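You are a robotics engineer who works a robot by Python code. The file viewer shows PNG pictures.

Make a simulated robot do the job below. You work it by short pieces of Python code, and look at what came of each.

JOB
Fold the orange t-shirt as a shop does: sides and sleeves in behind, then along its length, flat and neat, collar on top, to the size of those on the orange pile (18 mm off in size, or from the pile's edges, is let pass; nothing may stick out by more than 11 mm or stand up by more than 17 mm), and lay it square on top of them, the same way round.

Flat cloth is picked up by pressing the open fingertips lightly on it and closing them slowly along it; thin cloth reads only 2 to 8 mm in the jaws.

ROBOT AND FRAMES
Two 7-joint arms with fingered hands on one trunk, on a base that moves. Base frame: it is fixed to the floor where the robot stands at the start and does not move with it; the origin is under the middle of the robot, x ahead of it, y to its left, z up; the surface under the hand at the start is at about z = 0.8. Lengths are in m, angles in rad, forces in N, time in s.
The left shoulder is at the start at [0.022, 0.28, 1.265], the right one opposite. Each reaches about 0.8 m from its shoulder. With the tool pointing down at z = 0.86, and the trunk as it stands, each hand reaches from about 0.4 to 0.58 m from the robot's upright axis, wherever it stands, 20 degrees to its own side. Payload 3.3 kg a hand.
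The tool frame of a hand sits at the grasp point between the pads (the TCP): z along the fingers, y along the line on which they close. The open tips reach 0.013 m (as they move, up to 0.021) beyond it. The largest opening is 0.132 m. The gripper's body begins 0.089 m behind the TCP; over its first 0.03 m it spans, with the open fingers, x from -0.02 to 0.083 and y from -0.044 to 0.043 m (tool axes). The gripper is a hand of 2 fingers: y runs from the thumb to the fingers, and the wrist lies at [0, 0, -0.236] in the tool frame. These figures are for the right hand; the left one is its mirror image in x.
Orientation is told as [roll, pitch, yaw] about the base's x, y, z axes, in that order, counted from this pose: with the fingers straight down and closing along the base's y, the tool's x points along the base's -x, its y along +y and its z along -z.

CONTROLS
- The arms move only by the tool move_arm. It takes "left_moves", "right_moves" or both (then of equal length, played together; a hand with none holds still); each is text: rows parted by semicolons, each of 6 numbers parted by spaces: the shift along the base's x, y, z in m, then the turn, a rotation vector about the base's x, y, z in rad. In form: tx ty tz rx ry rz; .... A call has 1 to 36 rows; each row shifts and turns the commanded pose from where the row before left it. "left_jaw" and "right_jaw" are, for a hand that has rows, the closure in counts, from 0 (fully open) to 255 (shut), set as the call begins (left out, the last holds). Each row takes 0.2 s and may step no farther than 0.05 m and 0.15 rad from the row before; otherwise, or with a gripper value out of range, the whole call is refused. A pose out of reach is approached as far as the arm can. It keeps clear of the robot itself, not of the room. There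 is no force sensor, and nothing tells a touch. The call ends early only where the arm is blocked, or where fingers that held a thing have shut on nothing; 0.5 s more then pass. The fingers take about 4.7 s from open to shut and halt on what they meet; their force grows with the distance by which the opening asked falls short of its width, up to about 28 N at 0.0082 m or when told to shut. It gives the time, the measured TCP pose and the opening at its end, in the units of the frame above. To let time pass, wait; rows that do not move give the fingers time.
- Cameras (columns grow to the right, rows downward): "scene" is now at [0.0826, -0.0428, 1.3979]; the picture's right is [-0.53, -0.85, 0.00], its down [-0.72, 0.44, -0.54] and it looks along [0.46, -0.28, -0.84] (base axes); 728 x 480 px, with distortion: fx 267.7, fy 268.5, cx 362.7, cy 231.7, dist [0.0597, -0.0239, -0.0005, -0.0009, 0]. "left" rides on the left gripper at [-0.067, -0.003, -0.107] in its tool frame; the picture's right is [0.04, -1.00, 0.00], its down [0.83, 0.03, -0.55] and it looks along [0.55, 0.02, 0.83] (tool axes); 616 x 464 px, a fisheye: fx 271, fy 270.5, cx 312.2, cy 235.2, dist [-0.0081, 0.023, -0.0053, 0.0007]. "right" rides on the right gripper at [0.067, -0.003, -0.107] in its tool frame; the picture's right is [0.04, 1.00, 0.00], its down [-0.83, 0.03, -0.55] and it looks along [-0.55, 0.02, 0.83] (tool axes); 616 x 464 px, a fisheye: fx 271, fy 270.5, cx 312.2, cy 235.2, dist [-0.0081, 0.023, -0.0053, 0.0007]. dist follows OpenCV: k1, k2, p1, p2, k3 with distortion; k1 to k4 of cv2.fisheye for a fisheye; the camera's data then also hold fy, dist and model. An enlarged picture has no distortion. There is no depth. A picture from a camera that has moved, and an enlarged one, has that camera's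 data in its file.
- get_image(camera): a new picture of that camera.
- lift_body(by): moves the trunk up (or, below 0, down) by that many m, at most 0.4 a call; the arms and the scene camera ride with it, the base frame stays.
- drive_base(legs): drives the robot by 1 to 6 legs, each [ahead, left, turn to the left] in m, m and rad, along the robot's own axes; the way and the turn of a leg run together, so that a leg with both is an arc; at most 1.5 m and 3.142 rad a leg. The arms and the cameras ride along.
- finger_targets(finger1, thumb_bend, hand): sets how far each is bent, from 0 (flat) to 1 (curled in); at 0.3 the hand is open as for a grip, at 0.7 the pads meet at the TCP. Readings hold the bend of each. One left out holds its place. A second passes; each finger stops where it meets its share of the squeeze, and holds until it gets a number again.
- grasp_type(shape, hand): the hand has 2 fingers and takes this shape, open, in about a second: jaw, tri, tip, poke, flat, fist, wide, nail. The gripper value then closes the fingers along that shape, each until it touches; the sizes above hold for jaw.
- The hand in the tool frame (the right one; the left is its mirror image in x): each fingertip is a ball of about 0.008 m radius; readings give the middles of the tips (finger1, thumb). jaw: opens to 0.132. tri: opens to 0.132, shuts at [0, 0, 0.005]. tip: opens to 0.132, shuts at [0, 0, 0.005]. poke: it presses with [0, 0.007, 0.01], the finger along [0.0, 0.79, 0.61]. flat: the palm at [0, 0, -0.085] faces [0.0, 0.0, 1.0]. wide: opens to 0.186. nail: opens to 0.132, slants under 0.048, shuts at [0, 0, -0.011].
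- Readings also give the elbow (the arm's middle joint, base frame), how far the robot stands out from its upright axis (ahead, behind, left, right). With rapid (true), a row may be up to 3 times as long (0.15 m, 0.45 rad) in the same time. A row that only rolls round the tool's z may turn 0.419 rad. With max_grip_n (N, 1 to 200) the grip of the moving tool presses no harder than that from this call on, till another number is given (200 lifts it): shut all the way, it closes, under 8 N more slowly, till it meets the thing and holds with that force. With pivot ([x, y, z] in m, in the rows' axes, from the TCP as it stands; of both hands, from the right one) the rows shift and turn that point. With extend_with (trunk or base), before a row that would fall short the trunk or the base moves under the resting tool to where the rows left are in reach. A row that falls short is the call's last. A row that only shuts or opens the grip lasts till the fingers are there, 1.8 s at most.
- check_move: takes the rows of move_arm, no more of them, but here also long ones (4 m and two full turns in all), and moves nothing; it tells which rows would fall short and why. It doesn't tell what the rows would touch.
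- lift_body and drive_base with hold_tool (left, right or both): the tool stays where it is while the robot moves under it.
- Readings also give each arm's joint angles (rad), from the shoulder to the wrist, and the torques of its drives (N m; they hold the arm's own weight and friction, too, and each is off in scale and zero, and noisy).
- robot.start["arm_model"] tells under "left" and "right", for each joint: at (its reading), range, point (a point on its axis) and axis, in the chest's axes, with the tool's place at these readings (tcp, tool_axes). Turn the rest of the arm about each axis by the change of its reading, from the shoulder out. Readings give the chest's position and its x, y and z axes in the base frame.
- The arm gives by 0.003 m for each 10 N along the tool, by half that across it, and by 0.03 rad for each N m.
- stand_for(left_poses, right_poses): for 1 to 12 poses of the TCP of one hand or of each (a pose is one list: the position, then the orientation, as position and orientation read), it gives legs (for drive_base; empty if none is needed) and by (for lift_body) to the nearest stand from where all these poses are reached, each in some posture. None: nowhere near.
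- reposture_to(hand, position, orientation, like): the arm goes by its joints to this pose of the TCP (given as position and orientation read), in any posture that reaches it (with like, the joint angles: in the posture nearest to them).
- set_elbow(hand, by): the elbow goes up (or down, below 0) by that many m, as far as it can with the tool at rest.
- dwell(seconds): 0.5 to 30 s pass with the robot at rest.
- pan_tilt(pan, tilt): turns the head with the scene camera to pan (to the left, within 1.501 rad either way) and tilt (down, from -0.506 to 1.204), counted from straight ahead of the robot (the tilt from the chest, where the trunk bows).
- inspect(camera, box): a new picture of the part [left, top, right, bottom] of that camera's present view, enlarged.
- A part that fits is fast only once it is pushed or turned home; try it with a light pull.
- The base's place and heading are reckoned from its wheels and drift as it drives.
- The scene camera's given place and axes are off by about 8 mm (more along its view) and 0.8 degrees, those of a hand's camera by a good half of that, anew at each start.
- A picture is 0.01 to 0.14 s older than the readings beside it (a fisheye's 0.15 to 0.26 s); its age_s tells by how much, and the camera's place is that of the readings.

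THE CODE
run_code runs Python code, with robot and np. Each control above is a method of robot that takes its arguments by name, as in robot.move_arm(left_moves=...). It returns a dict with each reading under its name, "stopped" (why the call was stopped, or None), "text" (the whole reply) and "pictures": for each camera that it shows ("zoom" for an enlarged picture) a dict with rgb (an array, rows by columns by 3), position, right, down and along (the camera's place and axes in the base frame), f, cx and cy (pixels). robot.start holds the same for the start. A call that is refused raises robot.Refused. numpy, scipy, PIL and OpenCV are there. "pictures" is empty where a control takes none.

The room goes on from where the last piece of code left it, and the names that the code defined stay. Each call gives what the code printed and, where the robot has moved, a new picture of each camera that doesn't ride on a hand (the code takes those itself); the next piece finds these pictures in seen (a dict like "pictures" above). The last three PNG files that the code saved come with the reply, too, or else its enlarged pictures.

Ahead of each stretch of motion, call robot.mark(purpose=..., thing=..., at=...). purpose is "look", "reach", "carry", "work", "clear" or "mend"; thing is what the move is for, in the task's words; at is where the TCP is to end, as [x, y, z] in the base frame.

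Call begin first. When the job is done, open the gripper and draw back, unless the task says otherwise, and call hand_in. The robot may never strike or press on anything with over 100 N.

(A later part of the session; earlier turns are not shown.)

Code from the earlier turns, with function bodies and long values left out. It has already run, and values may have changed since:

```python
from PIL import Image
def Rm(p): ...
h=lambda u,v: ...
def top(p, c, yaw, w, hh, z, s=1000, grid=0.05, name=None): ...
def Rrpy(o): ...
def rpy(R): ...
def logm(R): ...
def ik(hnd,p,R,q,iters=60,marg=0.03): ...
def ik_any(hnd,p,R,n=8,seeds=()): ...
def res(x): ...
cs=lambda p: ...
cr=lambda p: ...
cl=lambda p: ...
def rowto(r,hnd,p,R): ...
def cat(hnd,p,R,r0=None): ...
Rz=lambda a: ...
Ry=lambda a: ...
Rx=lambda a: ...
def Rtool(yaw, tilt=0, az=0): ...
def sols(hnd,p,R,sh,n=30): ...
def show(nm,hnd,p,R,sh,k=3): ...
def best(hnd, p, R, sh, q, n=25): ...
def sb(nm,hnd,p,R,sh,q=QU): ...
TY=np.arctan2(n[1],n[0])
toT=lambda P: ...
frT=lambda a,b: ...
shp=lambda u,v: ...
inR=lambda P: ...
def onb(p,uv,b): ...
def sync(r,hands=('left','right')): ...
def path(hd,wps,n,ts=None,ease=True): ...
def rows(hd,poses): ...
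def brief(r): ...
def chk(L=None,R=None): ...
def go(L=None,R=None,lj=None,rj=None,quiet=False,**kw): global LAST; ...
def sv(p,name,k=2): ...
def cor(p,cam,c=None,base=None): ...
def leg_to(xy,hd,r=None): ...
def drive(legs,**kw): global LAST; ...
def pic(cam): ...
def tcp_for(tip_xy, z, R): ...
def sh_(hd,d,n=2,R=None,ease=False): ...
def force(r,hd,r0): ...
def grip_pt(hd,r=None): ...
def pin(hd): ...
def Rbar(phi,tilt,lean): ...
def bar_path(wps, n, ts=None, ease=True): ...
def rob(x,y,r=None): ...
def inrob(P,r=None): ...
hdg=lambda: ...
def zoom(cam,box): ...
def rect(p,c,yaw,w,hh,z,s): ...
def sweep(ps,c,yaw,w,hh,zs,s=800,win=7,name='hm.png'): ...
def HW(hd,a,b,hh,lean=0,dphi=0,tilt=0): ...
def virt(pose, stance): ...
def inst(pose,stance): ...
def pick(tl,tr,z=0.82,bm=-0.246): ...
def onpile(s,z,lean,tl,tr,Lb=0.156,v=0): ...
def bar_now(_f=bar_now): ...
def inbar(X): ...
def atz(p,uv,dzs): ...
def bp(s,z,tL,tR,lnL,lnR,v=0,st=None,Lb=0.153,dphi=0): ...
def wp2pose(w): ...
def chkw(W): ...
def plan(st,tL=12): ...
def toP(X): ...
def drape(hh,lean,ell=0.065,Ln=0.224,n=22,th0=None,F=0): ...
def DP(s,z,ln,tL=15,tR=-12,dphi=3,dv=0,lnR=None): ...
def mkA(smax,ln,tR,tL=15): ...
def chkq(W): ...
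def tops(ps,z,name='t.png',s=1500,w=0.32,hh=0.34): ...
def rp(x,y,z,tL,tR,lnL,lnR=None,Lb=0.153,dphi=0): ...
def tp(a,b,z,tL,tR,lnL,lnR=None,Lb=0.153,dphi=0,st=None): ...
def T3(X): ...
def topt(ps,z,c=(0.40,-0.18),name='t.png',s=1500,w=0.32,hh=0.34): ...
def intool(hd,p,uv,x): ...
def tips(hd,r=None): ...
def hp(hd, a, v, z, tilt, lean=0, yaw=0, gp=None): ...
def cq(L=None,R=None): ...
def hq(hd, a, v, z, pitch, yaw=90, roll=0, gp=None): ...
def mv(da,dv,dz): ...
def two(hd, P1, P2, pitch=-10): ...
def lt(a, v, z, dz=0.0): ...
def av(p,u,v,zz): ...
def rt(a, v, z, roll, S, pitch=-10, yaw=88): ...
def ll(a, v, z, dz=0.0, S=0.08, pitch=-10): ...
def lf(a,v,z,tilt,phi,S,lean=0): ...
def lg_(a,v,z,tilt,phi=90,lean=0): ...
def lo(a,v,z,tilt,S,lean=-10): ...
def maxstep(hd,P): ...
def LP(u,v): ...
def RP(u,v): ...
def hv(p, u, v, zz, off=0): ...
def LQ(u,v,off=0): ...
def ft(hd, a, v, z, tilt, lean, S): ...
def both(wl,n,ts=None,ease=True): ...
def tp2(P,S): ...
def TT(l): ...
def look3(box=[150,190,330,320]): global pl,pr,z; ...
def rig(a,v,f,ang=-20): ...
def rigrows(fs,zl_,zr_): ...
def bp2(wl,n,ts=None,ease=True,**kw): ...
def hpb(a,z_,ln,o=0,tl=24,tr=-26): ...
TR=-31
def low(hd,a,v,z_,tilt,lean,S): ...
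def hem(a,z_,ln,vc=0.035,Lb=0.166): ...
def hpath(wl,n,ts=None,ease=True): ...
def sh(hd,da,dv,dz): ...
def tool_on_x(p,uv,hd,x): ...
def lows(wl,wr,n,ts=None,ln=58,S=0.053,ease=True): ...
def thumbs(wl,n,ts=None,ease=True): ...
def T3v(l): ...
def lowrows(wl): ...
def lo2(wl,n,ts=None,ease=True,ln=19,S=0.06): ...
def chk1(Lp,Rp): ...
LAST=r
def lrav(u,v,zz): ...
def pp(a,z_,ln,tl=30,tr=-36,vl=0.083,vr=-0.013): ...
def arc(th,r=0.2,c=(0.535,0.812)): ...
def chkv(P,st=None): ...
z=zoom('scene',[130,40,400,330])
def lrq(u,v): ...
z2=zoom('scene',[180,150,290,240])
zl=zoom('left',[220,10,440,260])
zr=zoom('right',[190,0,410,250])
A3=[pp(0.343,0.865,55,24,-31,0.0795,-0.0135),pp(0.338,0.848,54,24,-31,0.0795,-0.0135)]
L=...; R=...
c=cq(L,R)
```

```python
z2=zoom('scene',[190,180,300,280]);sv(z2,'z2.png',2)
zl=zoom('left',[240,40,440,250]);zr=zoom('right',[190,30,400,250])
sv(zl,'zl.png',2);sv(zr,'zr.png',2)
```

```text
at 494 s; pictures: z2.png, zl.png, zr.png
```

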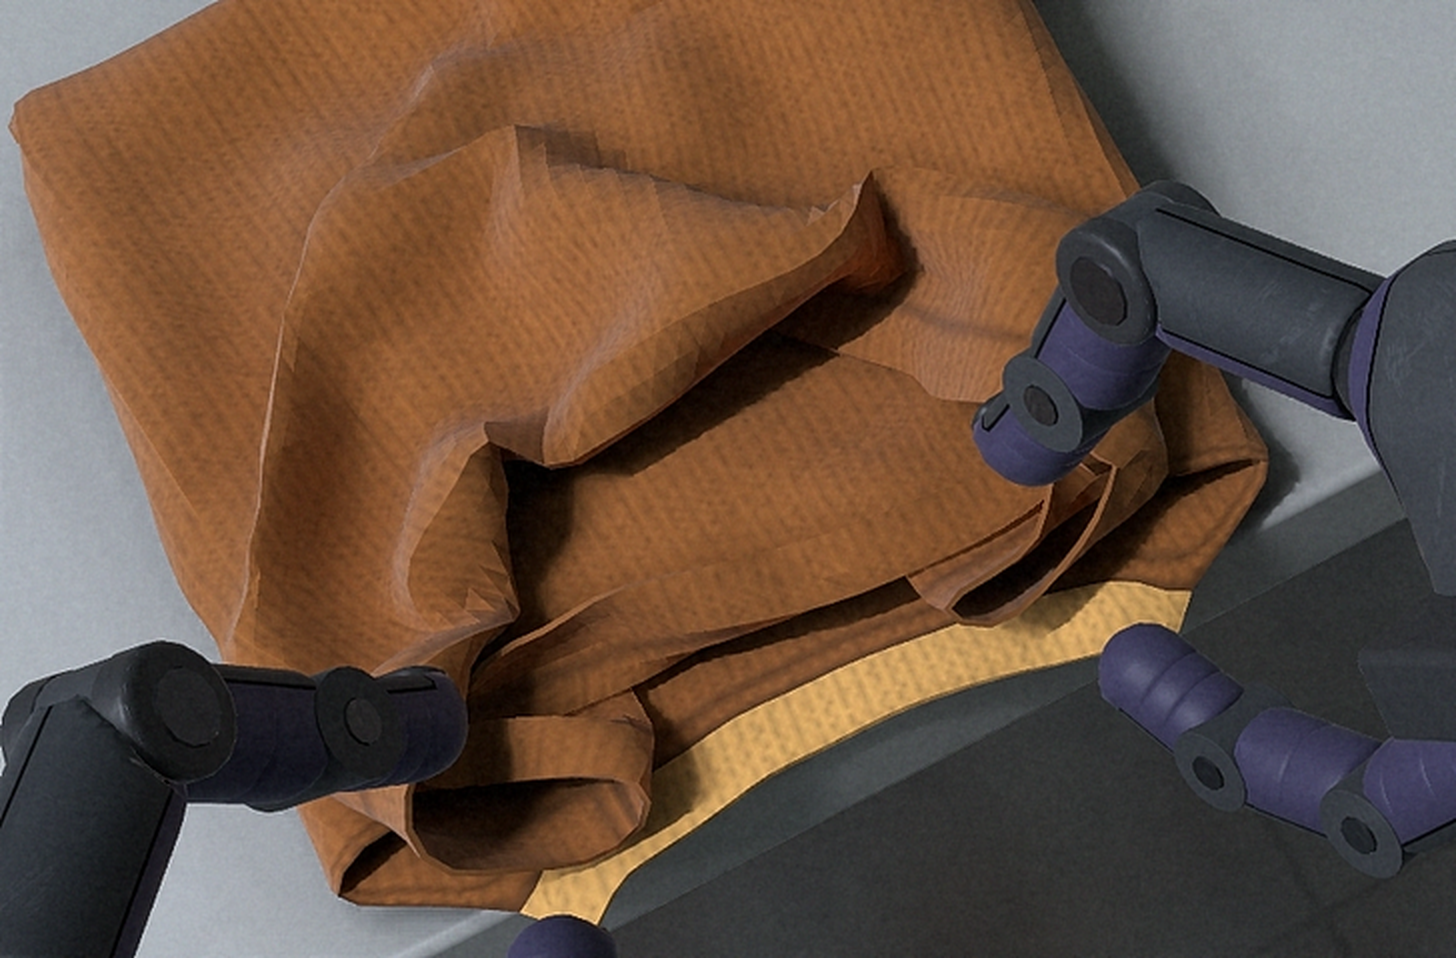

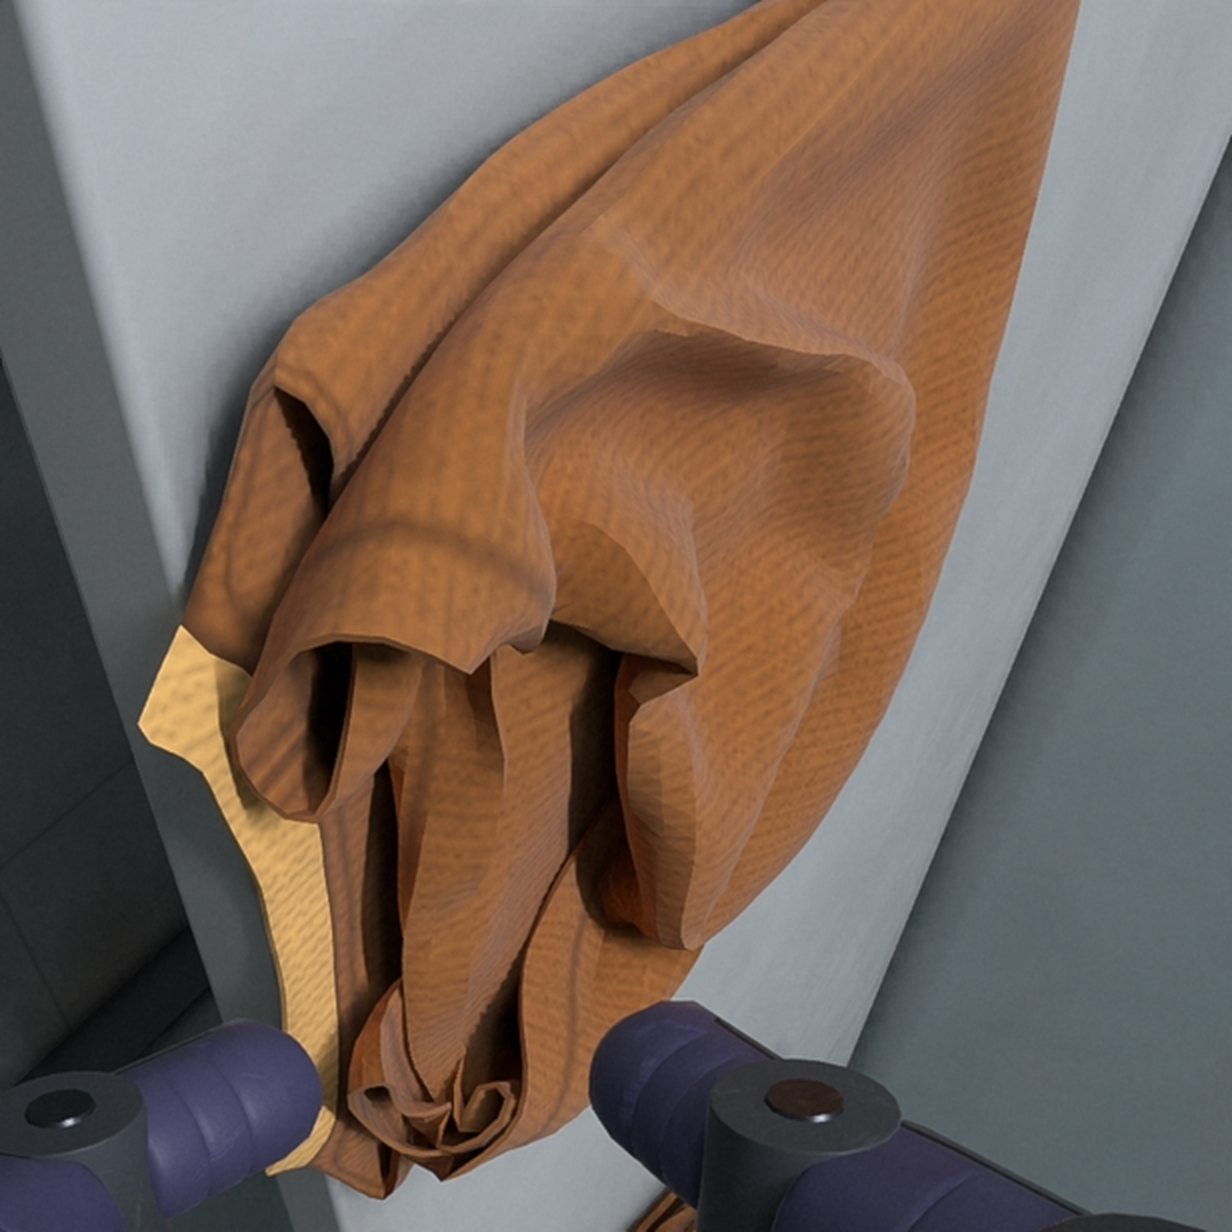

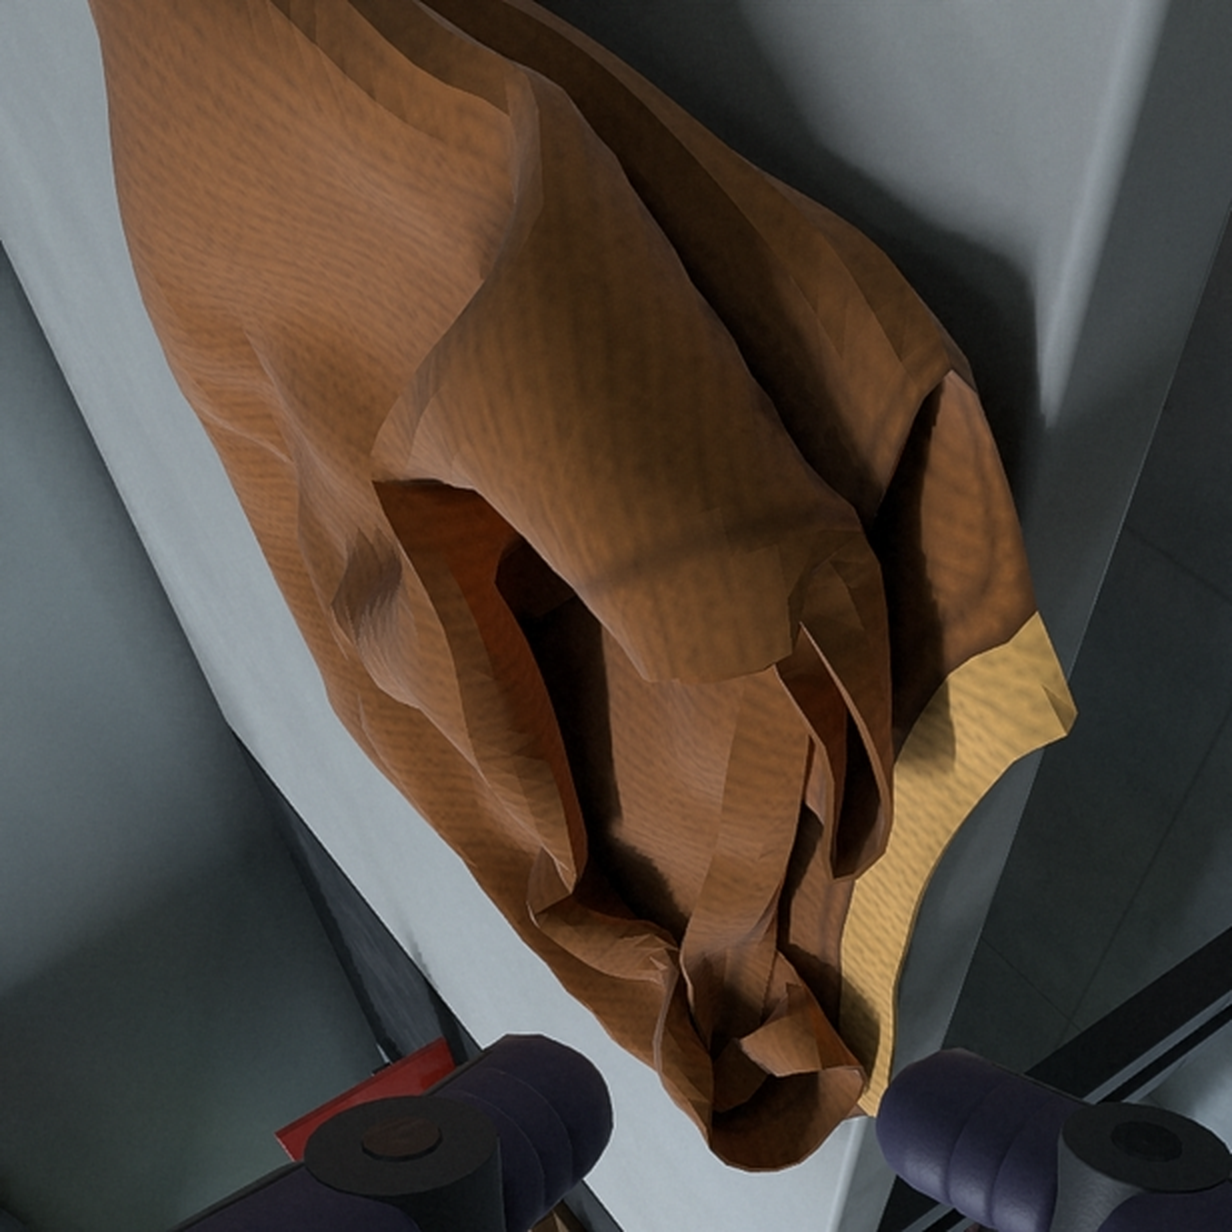

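```python
pts_={'R roll tip':[(z2,h(872,173)),(zr,h(374,481)),(zl,h(690,947))],
'R hem top':[(z2,h(935,397)),(zr,h(645,680))],
'R hem top b':[(z2,h(915,377)),(zr,h(600,615))],
'roll L notch':[(z2,h(487,424)),(zl,h(700,672)),(zr,h(540,850))],
'roll nose L':[(z2,h(548,462)),(zl,h(632,712)),(zr,h(573,890))],
'L lobe end':[(z2,h(518,613)),(zl,h(552,620)),(zr,h(680,948))],
'L hem top':[(zl,h(470,670)),(zr,h(712,1140))],
'bulge top':[(z2,h(517,127)),(zr,h(333,610))],
'L flap in':[(z2,h(648,795)),(zl,h(320,818))],
'R flap in':[(z2,h(955,612)),(zr,h(840,878))],
'R back hem':[(z2,h(1050,487)),(zr,h(778,665))],
'L back hem':[(z2,h(625,690)),(zl,h(388,762))],
'Lsh':[(z2,h(338,893)),(zl,h(275,383))],'Rsh':[(z2,h(1262,458)),(zr,h(950,370))],
'Ltip':[(zl,h(140,722)),(z,h(608,884))],'Rtip':[(zr,h(1068,738)),(zl,h(268,1172))]}
for k,v_ in pts_.items(): print(k,np.round(T3v(v_),4))
```

```text
R roll tip [ 0.3859 -0.0164  0.8464  0.0022]
R hem top [ 0.339  -0.0067  0.8323  0.0021]
R hem top b [ 0.3523 -0.0059  0.8283  0.0007]
roll L notch [0.3725 0.0632 0.8394 0.0039]
roll nose L [0.359  0.0598 0.8373 0.0018]
L lobe end [0.3453 0.0777 0.8226 0.0046]
L hem top [0.3093 0.0966 0.8377 0.0011]
bulge top [0.4383 0.0413 0.8443 0.0008]
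L flap in [0.2989 0.0694 0.8172 0.0015]
R flap in [0.2992 0.0071 0.8231 0.0009]
R back hem [ 0.3176 -0.0187  0.8225  0.0002]
L back hem [0.3201 0.0659 0.8161 0.0012]
Lsh [0.3099 0.1235 0.8122 0.0005]
Rsh [ 0.3092 -0.0576  0.8107  0.0014]
Ltip [0.2846 0.0895 0.8028 0.0002]
Rtip [ 0.2833 -0.0219  0.8025  0.001 ]
at 494 s; pictures: none, as the robot has not moved
```

```python
def th2(wl,n,ts=None,ease=True,ln=45,S=0.1):
    f=lambda hd,w,t:ft(hd,w[0],w[1],w[2],t,w[3] if len(w)>3 else ln,w[4] if len(w)>4 else S)
    return path('left',[f('left',w[0],24) for w in wl],n,ts,ease),path('right',[f('right',w[1],TR) for w in wl],n,ts,ease)
L,R=th2([((0.312,0.086,0.89,48,0.075),(0.315,-0.016,0.89,48,0.075)),((0.336,0.089,0.868),(0.34,-0.016,0.868)),((0.340,0.089,0.845),(0.355,-0.016,0.845)),((0.341,0.089,0.8215),(0.356,-0.016,0.8225))],15,[0.33,0.62,0.8,1])
c=cq(L,R);print(c)
for P_,hd in((L,'left'),(R,'right')):
    print([np.round(T3(p[0]+p[1]@np.array([0,min(0.045+0.0056*(i+1),0.1)/2,0.005]))[[0,2]],3).tolist() for i,p in enumerate(P_)])
```

```text
every row is in reach
[[0.256, 0.848], [0.257, 0.846], [0.258, 0.843], [0.26, 0.84], [0.261, 0.836], [0.263, 0.831], [0.265, 0.822], [0.266, 0.81], [0.267, 0.799], [0.268, 0.787], [0.269, 0.778], [0.27, 0.769], [0.27, 0.762], [0.27, 0.756], [0.27, 0.751]]
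[[0.256, 0.848], [0.258, 0.846], [0.26, 0.843], [0.262, 0.84], [0.264, 0.836], [0.266, 0.831], [0.267, 0.822], [0.269, 0.81], [0.271, 0.799], [0.277, 0.787], [0.283, 0.777], [0.285, 0.769], [0.285, 0.762], [0.285, 0.756], [0.285, 0.752]]
at 494 s; pictures: scene
```

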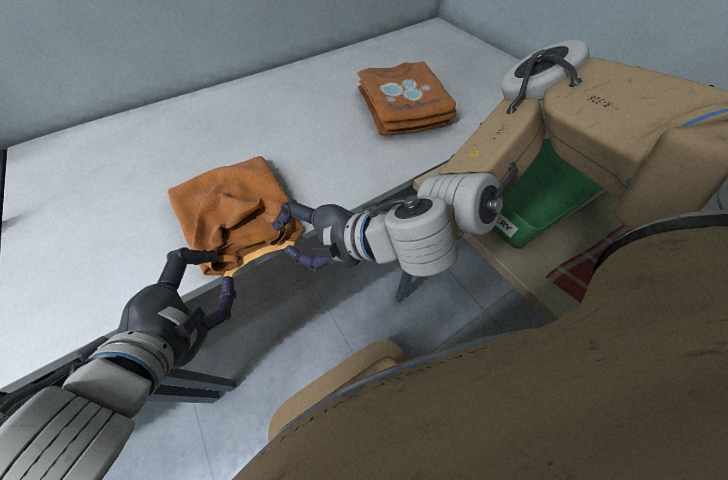

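```python
robot.mark(purpose='mend',thing='top layer of the orange t-shirt at the hem',at=[float(x) for x in R[-1][0]])
r0=LAST
go(L,R,lj=95,rj=95,quiet=True);print(tips('left'),tips('right'))
look3([190,180,300,280])
```

```text
[[0.268, -0.0889, 0.7518], [0.337, -0.0896, 0.8215]] [[0.2827, -0.197, 0.7515], [0.3522, -0.1967, 0.8225]]
at 498 s; pictures: scene, lr.png, z.png
```

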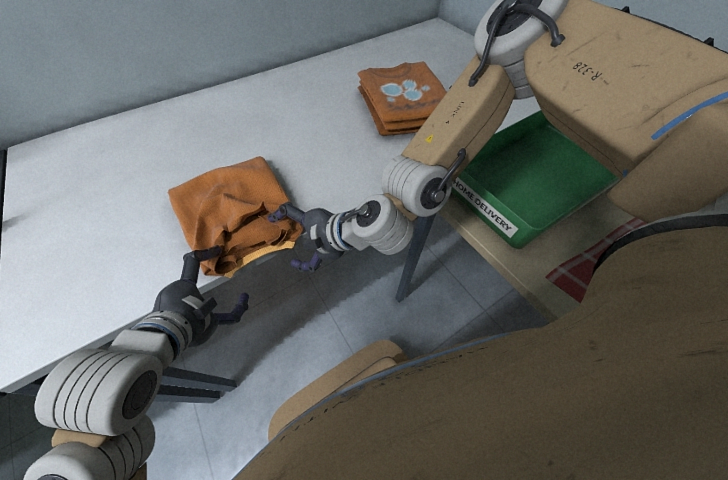

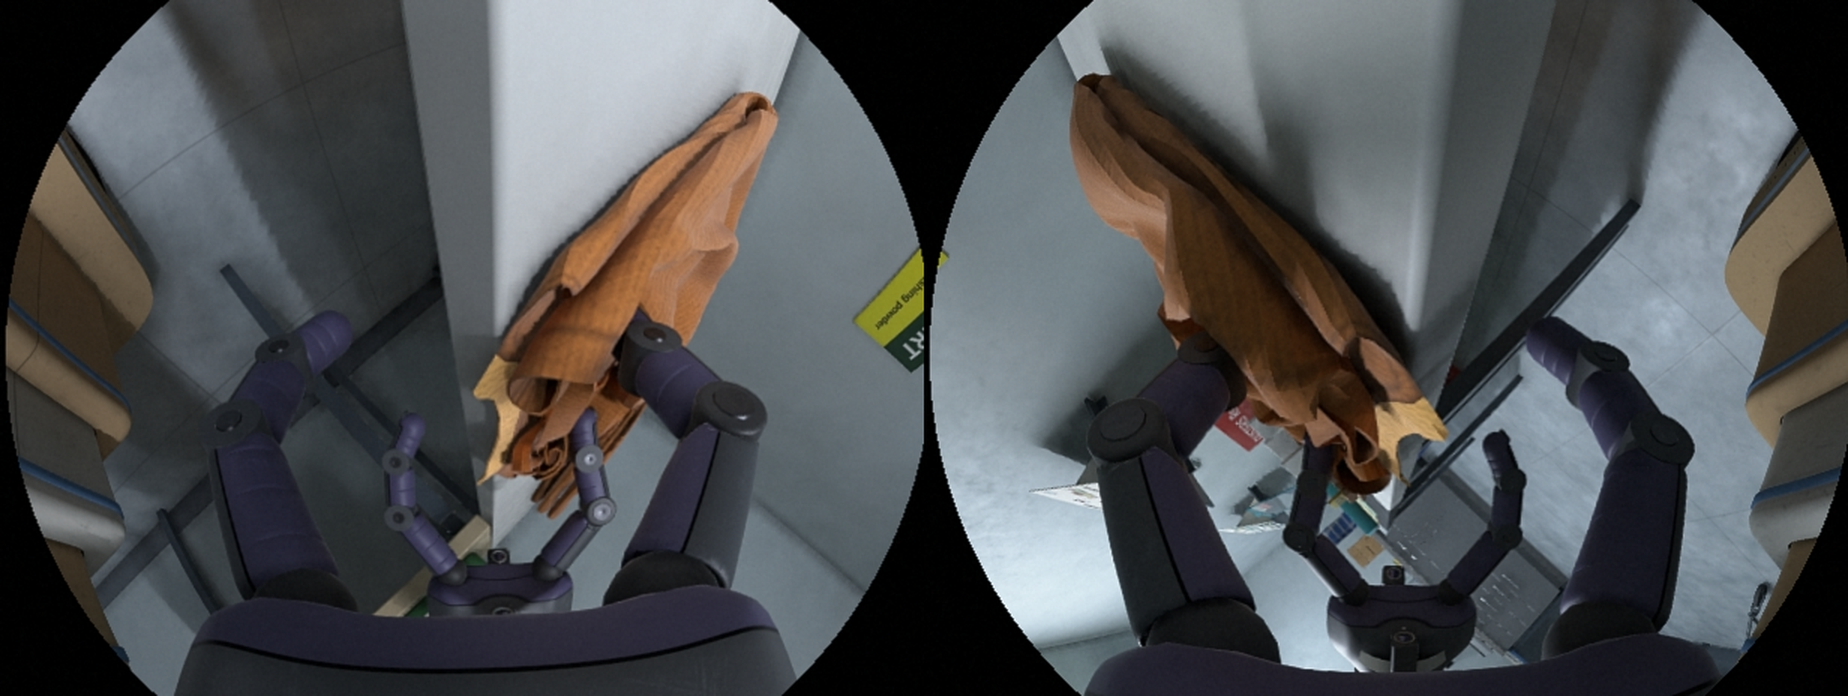

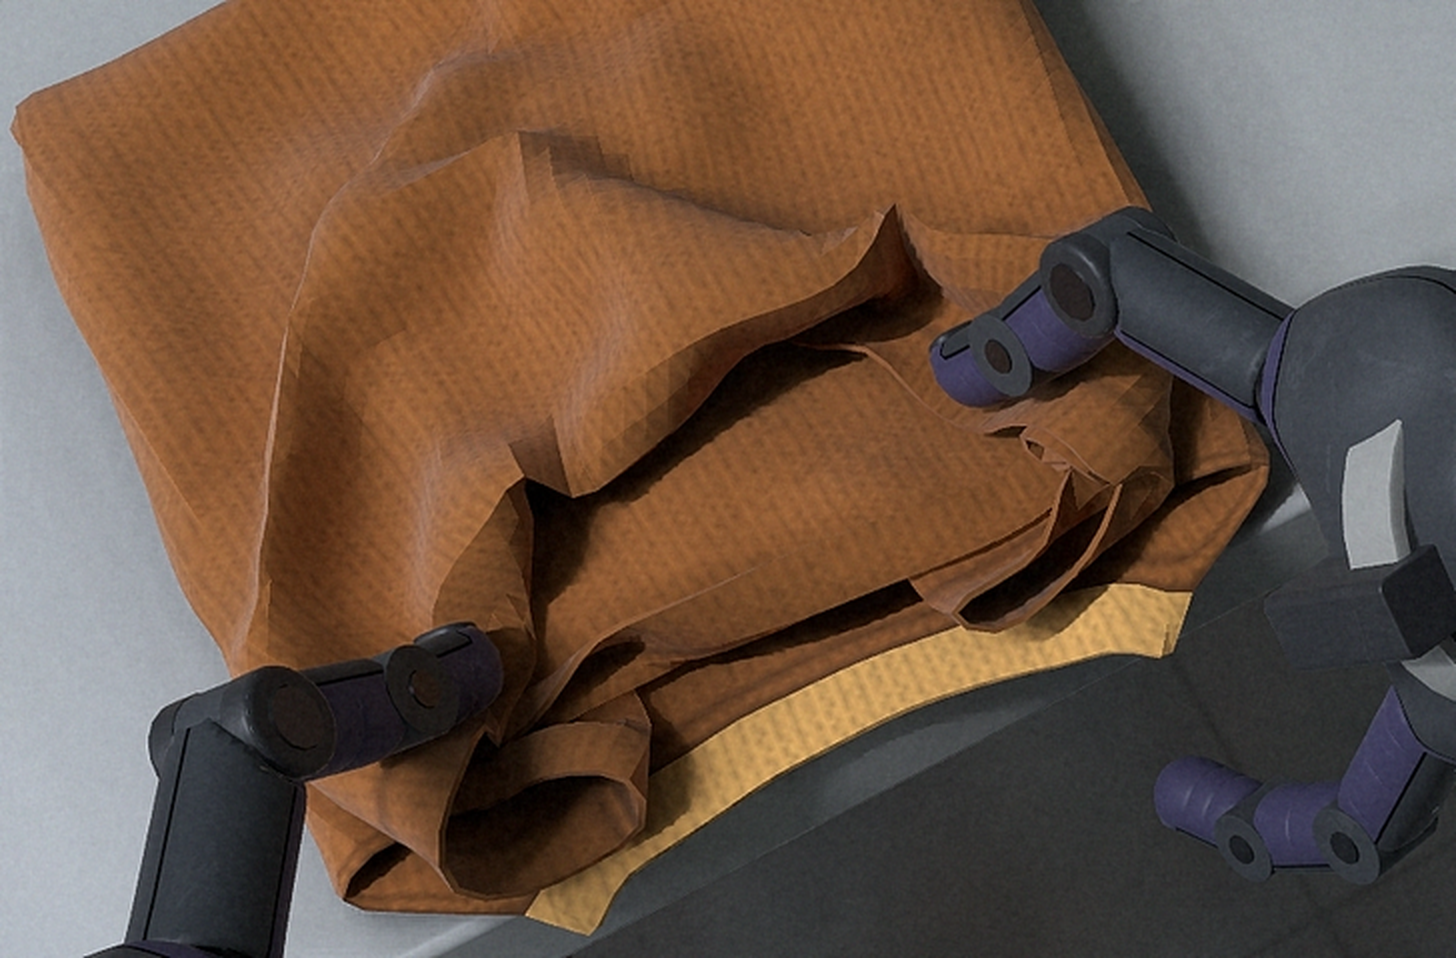

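```python
L,R=th2([((0.339,0.091,0.8205),(0.353,-0.019,0.821)),((0.324,0.101,0.8195),(0.334,-0.029,0.8195))],6,[0.25,1])
c=cq(L,R);print(c)
go(L,R,quiet=True);print(tips('left'),tips('right'))
look3([190,180,300,280])
```

```text
every row is in reach
[[0.2509, -0.0772, 0.7502], [0.3199, -0.0779, 0.8199]] [[0.2607, -0.2103, 0.7488], [0.3301, -0.2101, 0.8198]]
at 500 s; pictures: scene, lr.png, z.png
```

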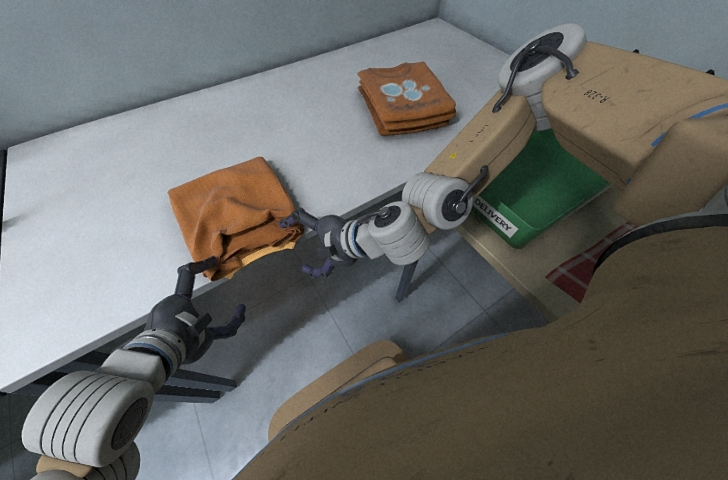

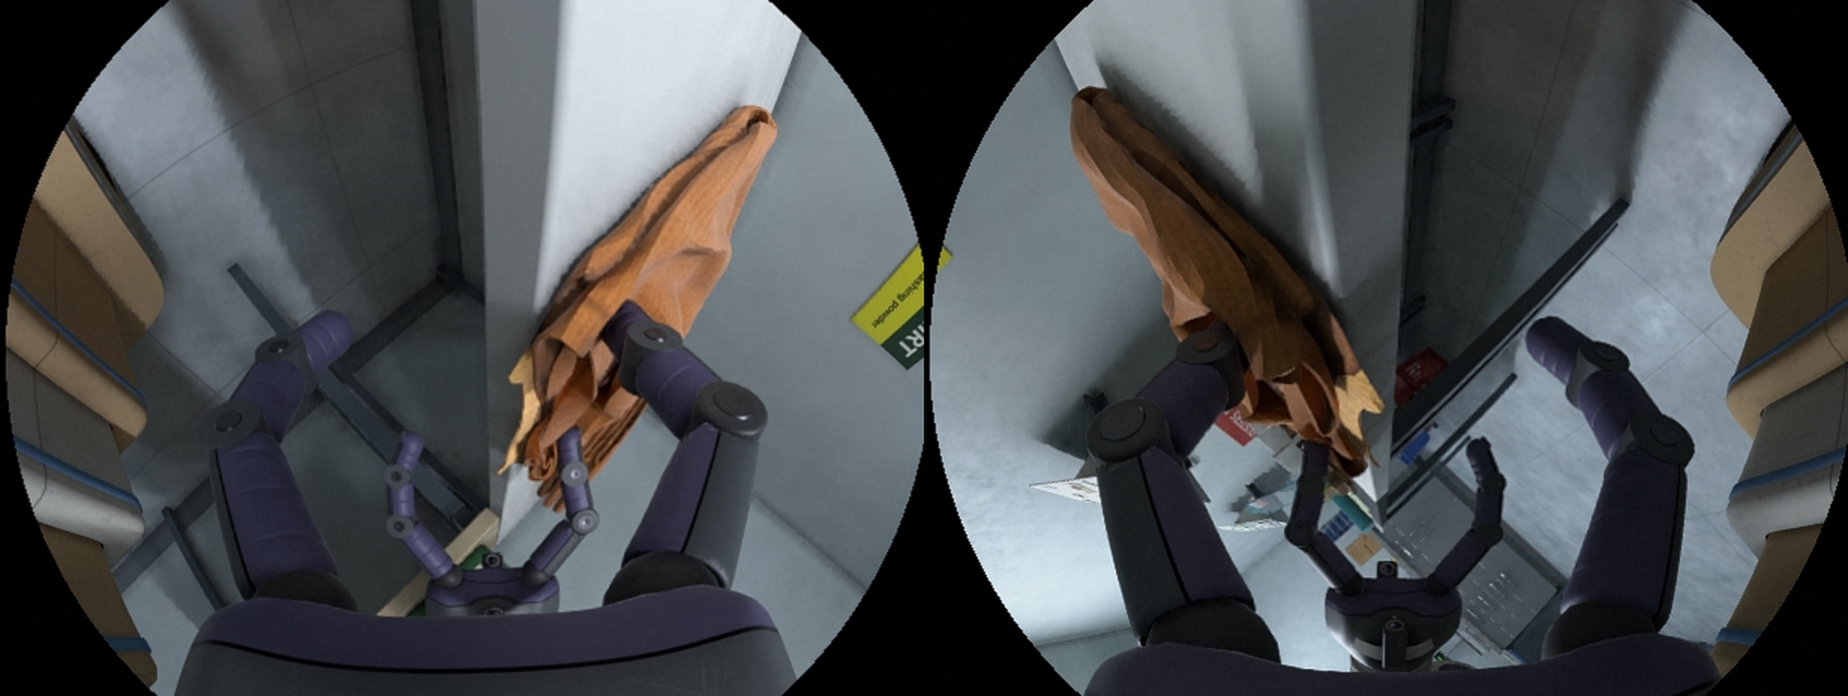

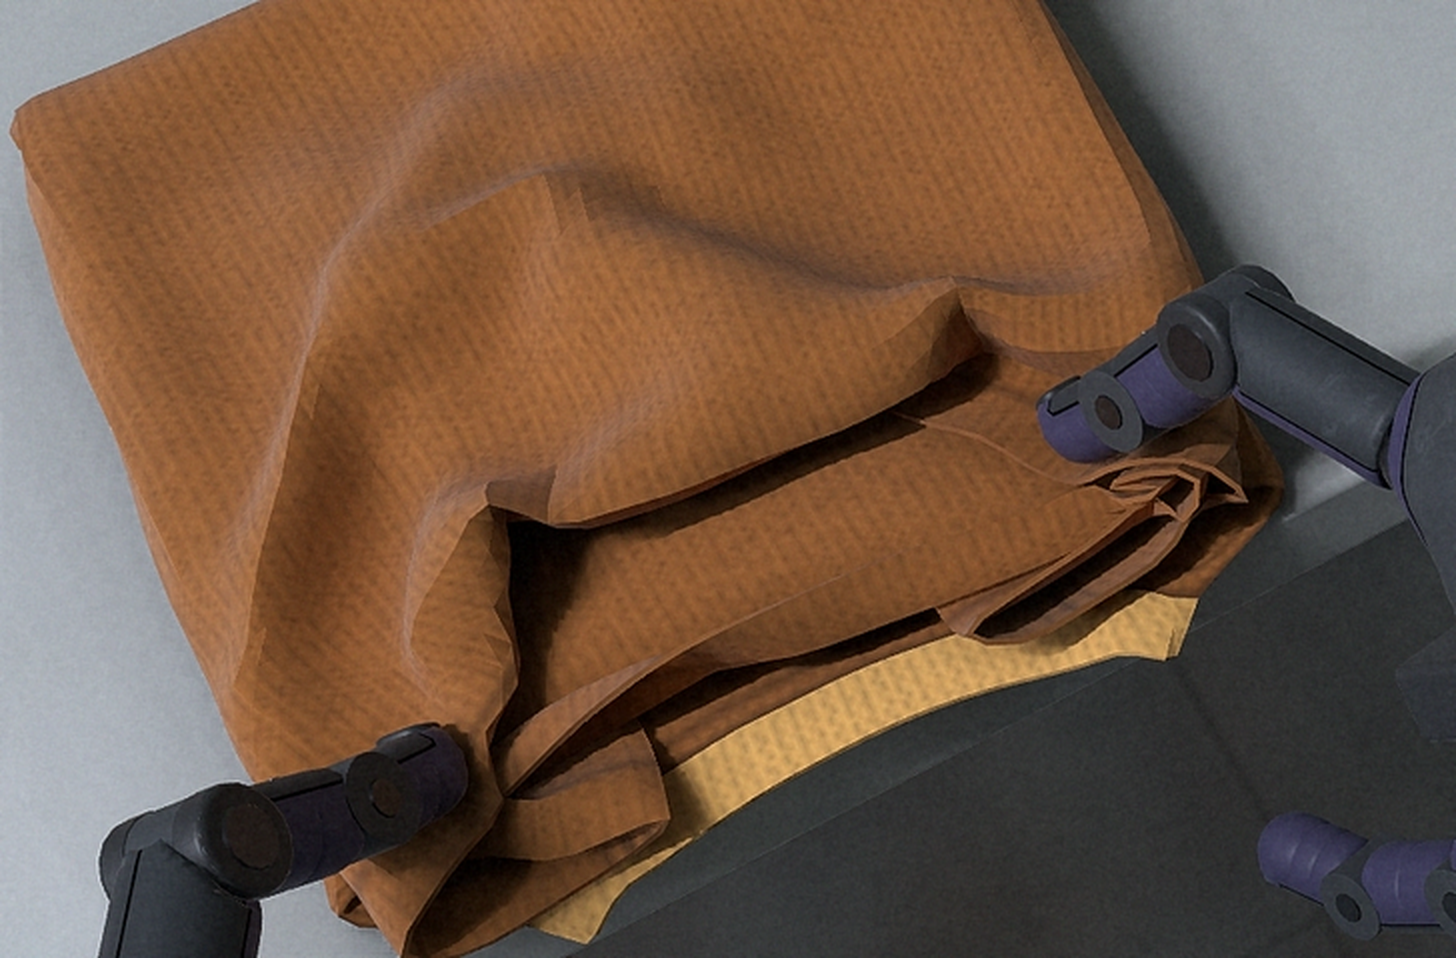

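```python
def topk(zz=0.825,box=[160,140,330,300]):
    global zt
    zt=zoom('scene',box);top(zt,frT(0.40,-0.147),TY,0.30,0.34,zz,s=3000,grid=0.05,name='t.png')
topk()
zl=zoom('left',[320,160,480,340]);zr=zoom('right',[150,160,320,340])
Image.fromarray(np.hstack([zl['rgb'],zr['rgb']])).resize((1848,924),Image.LANCZOS).save('lr.png')
```

```text
at 500 s; pictures: t.png, lr.png
```

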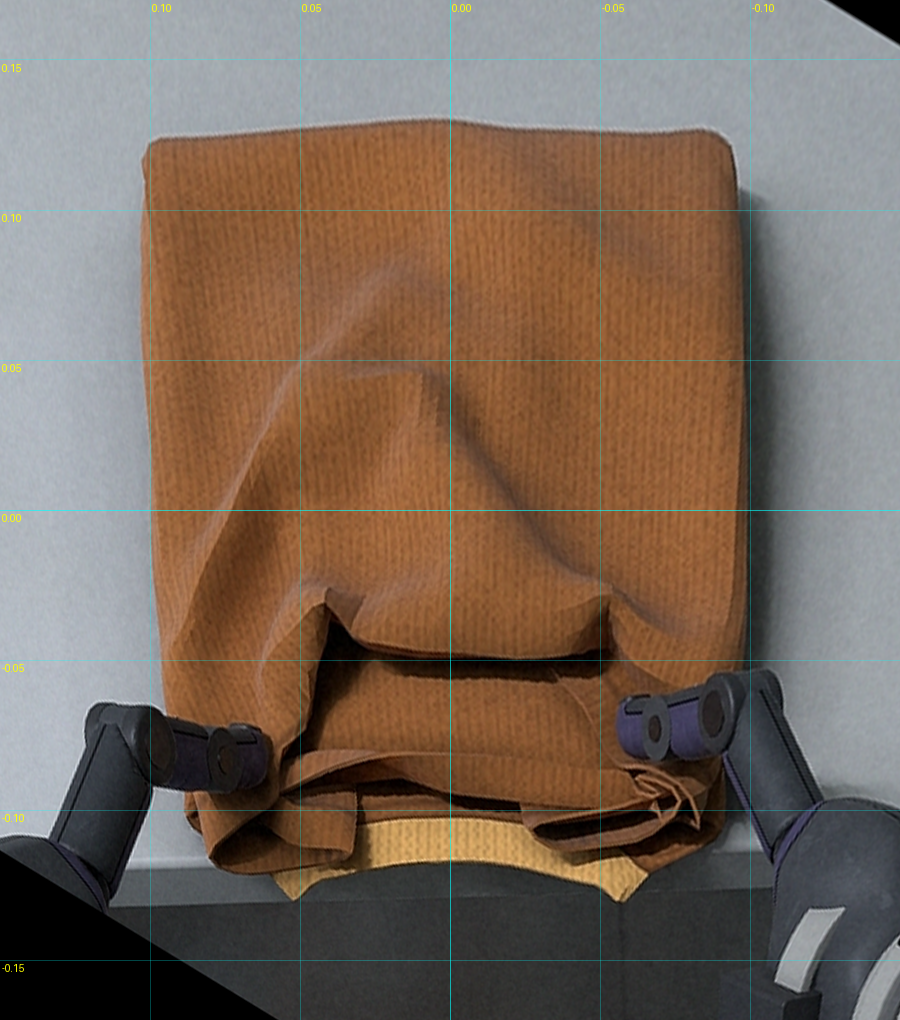

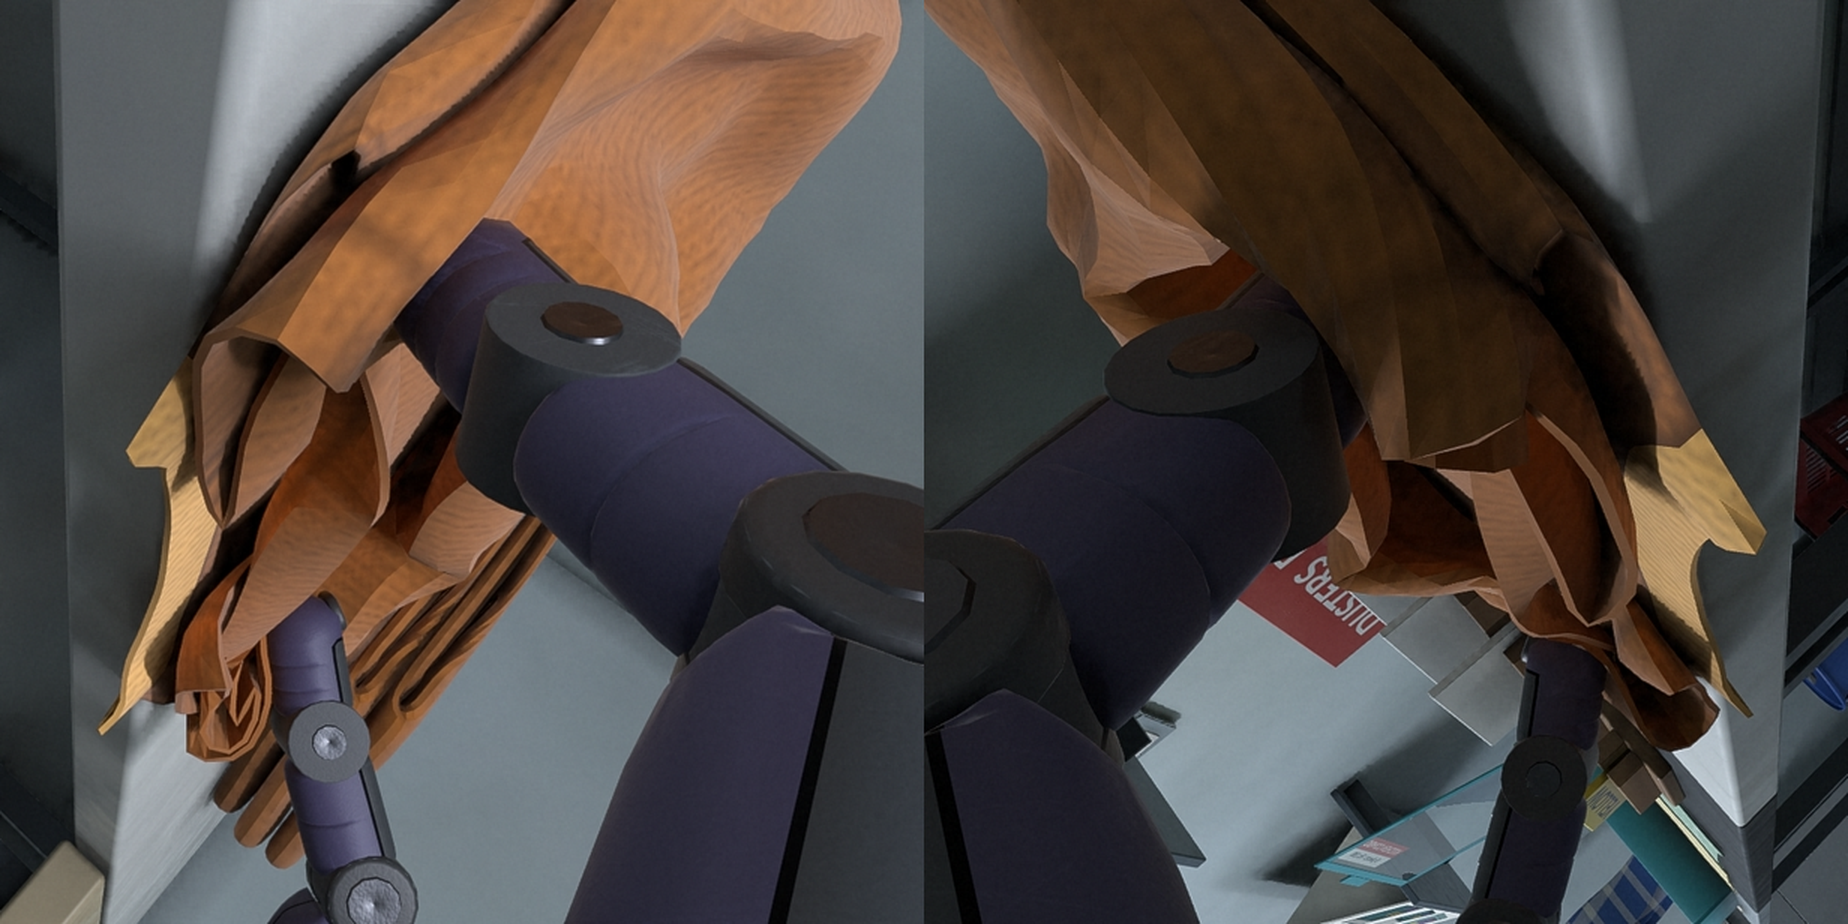

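```python
L,R=th2([((0.318,0.113,0.8185),(0.321,-0.041,0.8185))],6)
c=cq(L,R);print(c)
go(L,R,quiet=True);print(tips('left'),tips('right'))
z=zoom('scene',[190,180,310,285]);sv(z,'z.png',2)
topk()
zl=zoom('left',[320,160,480,340]);zr=zoom('right',[150,160,320,340])
Image.fromarray(np.hstack([zl['rgb'],zr['rgb']])).resize((1848,924),Image.LANCZOS).save('lr.png')
```

```text
every row is in reach
[[0.2449, -0.0655, 0.7491], [0.3139, -0.0662, 0.8188]] [[0.248, -0.2216, 0.7478], [0.3175, -0.2214, 0.8188]]
at 501 s; pictures: scene, z.png, t.png, lr.png
```

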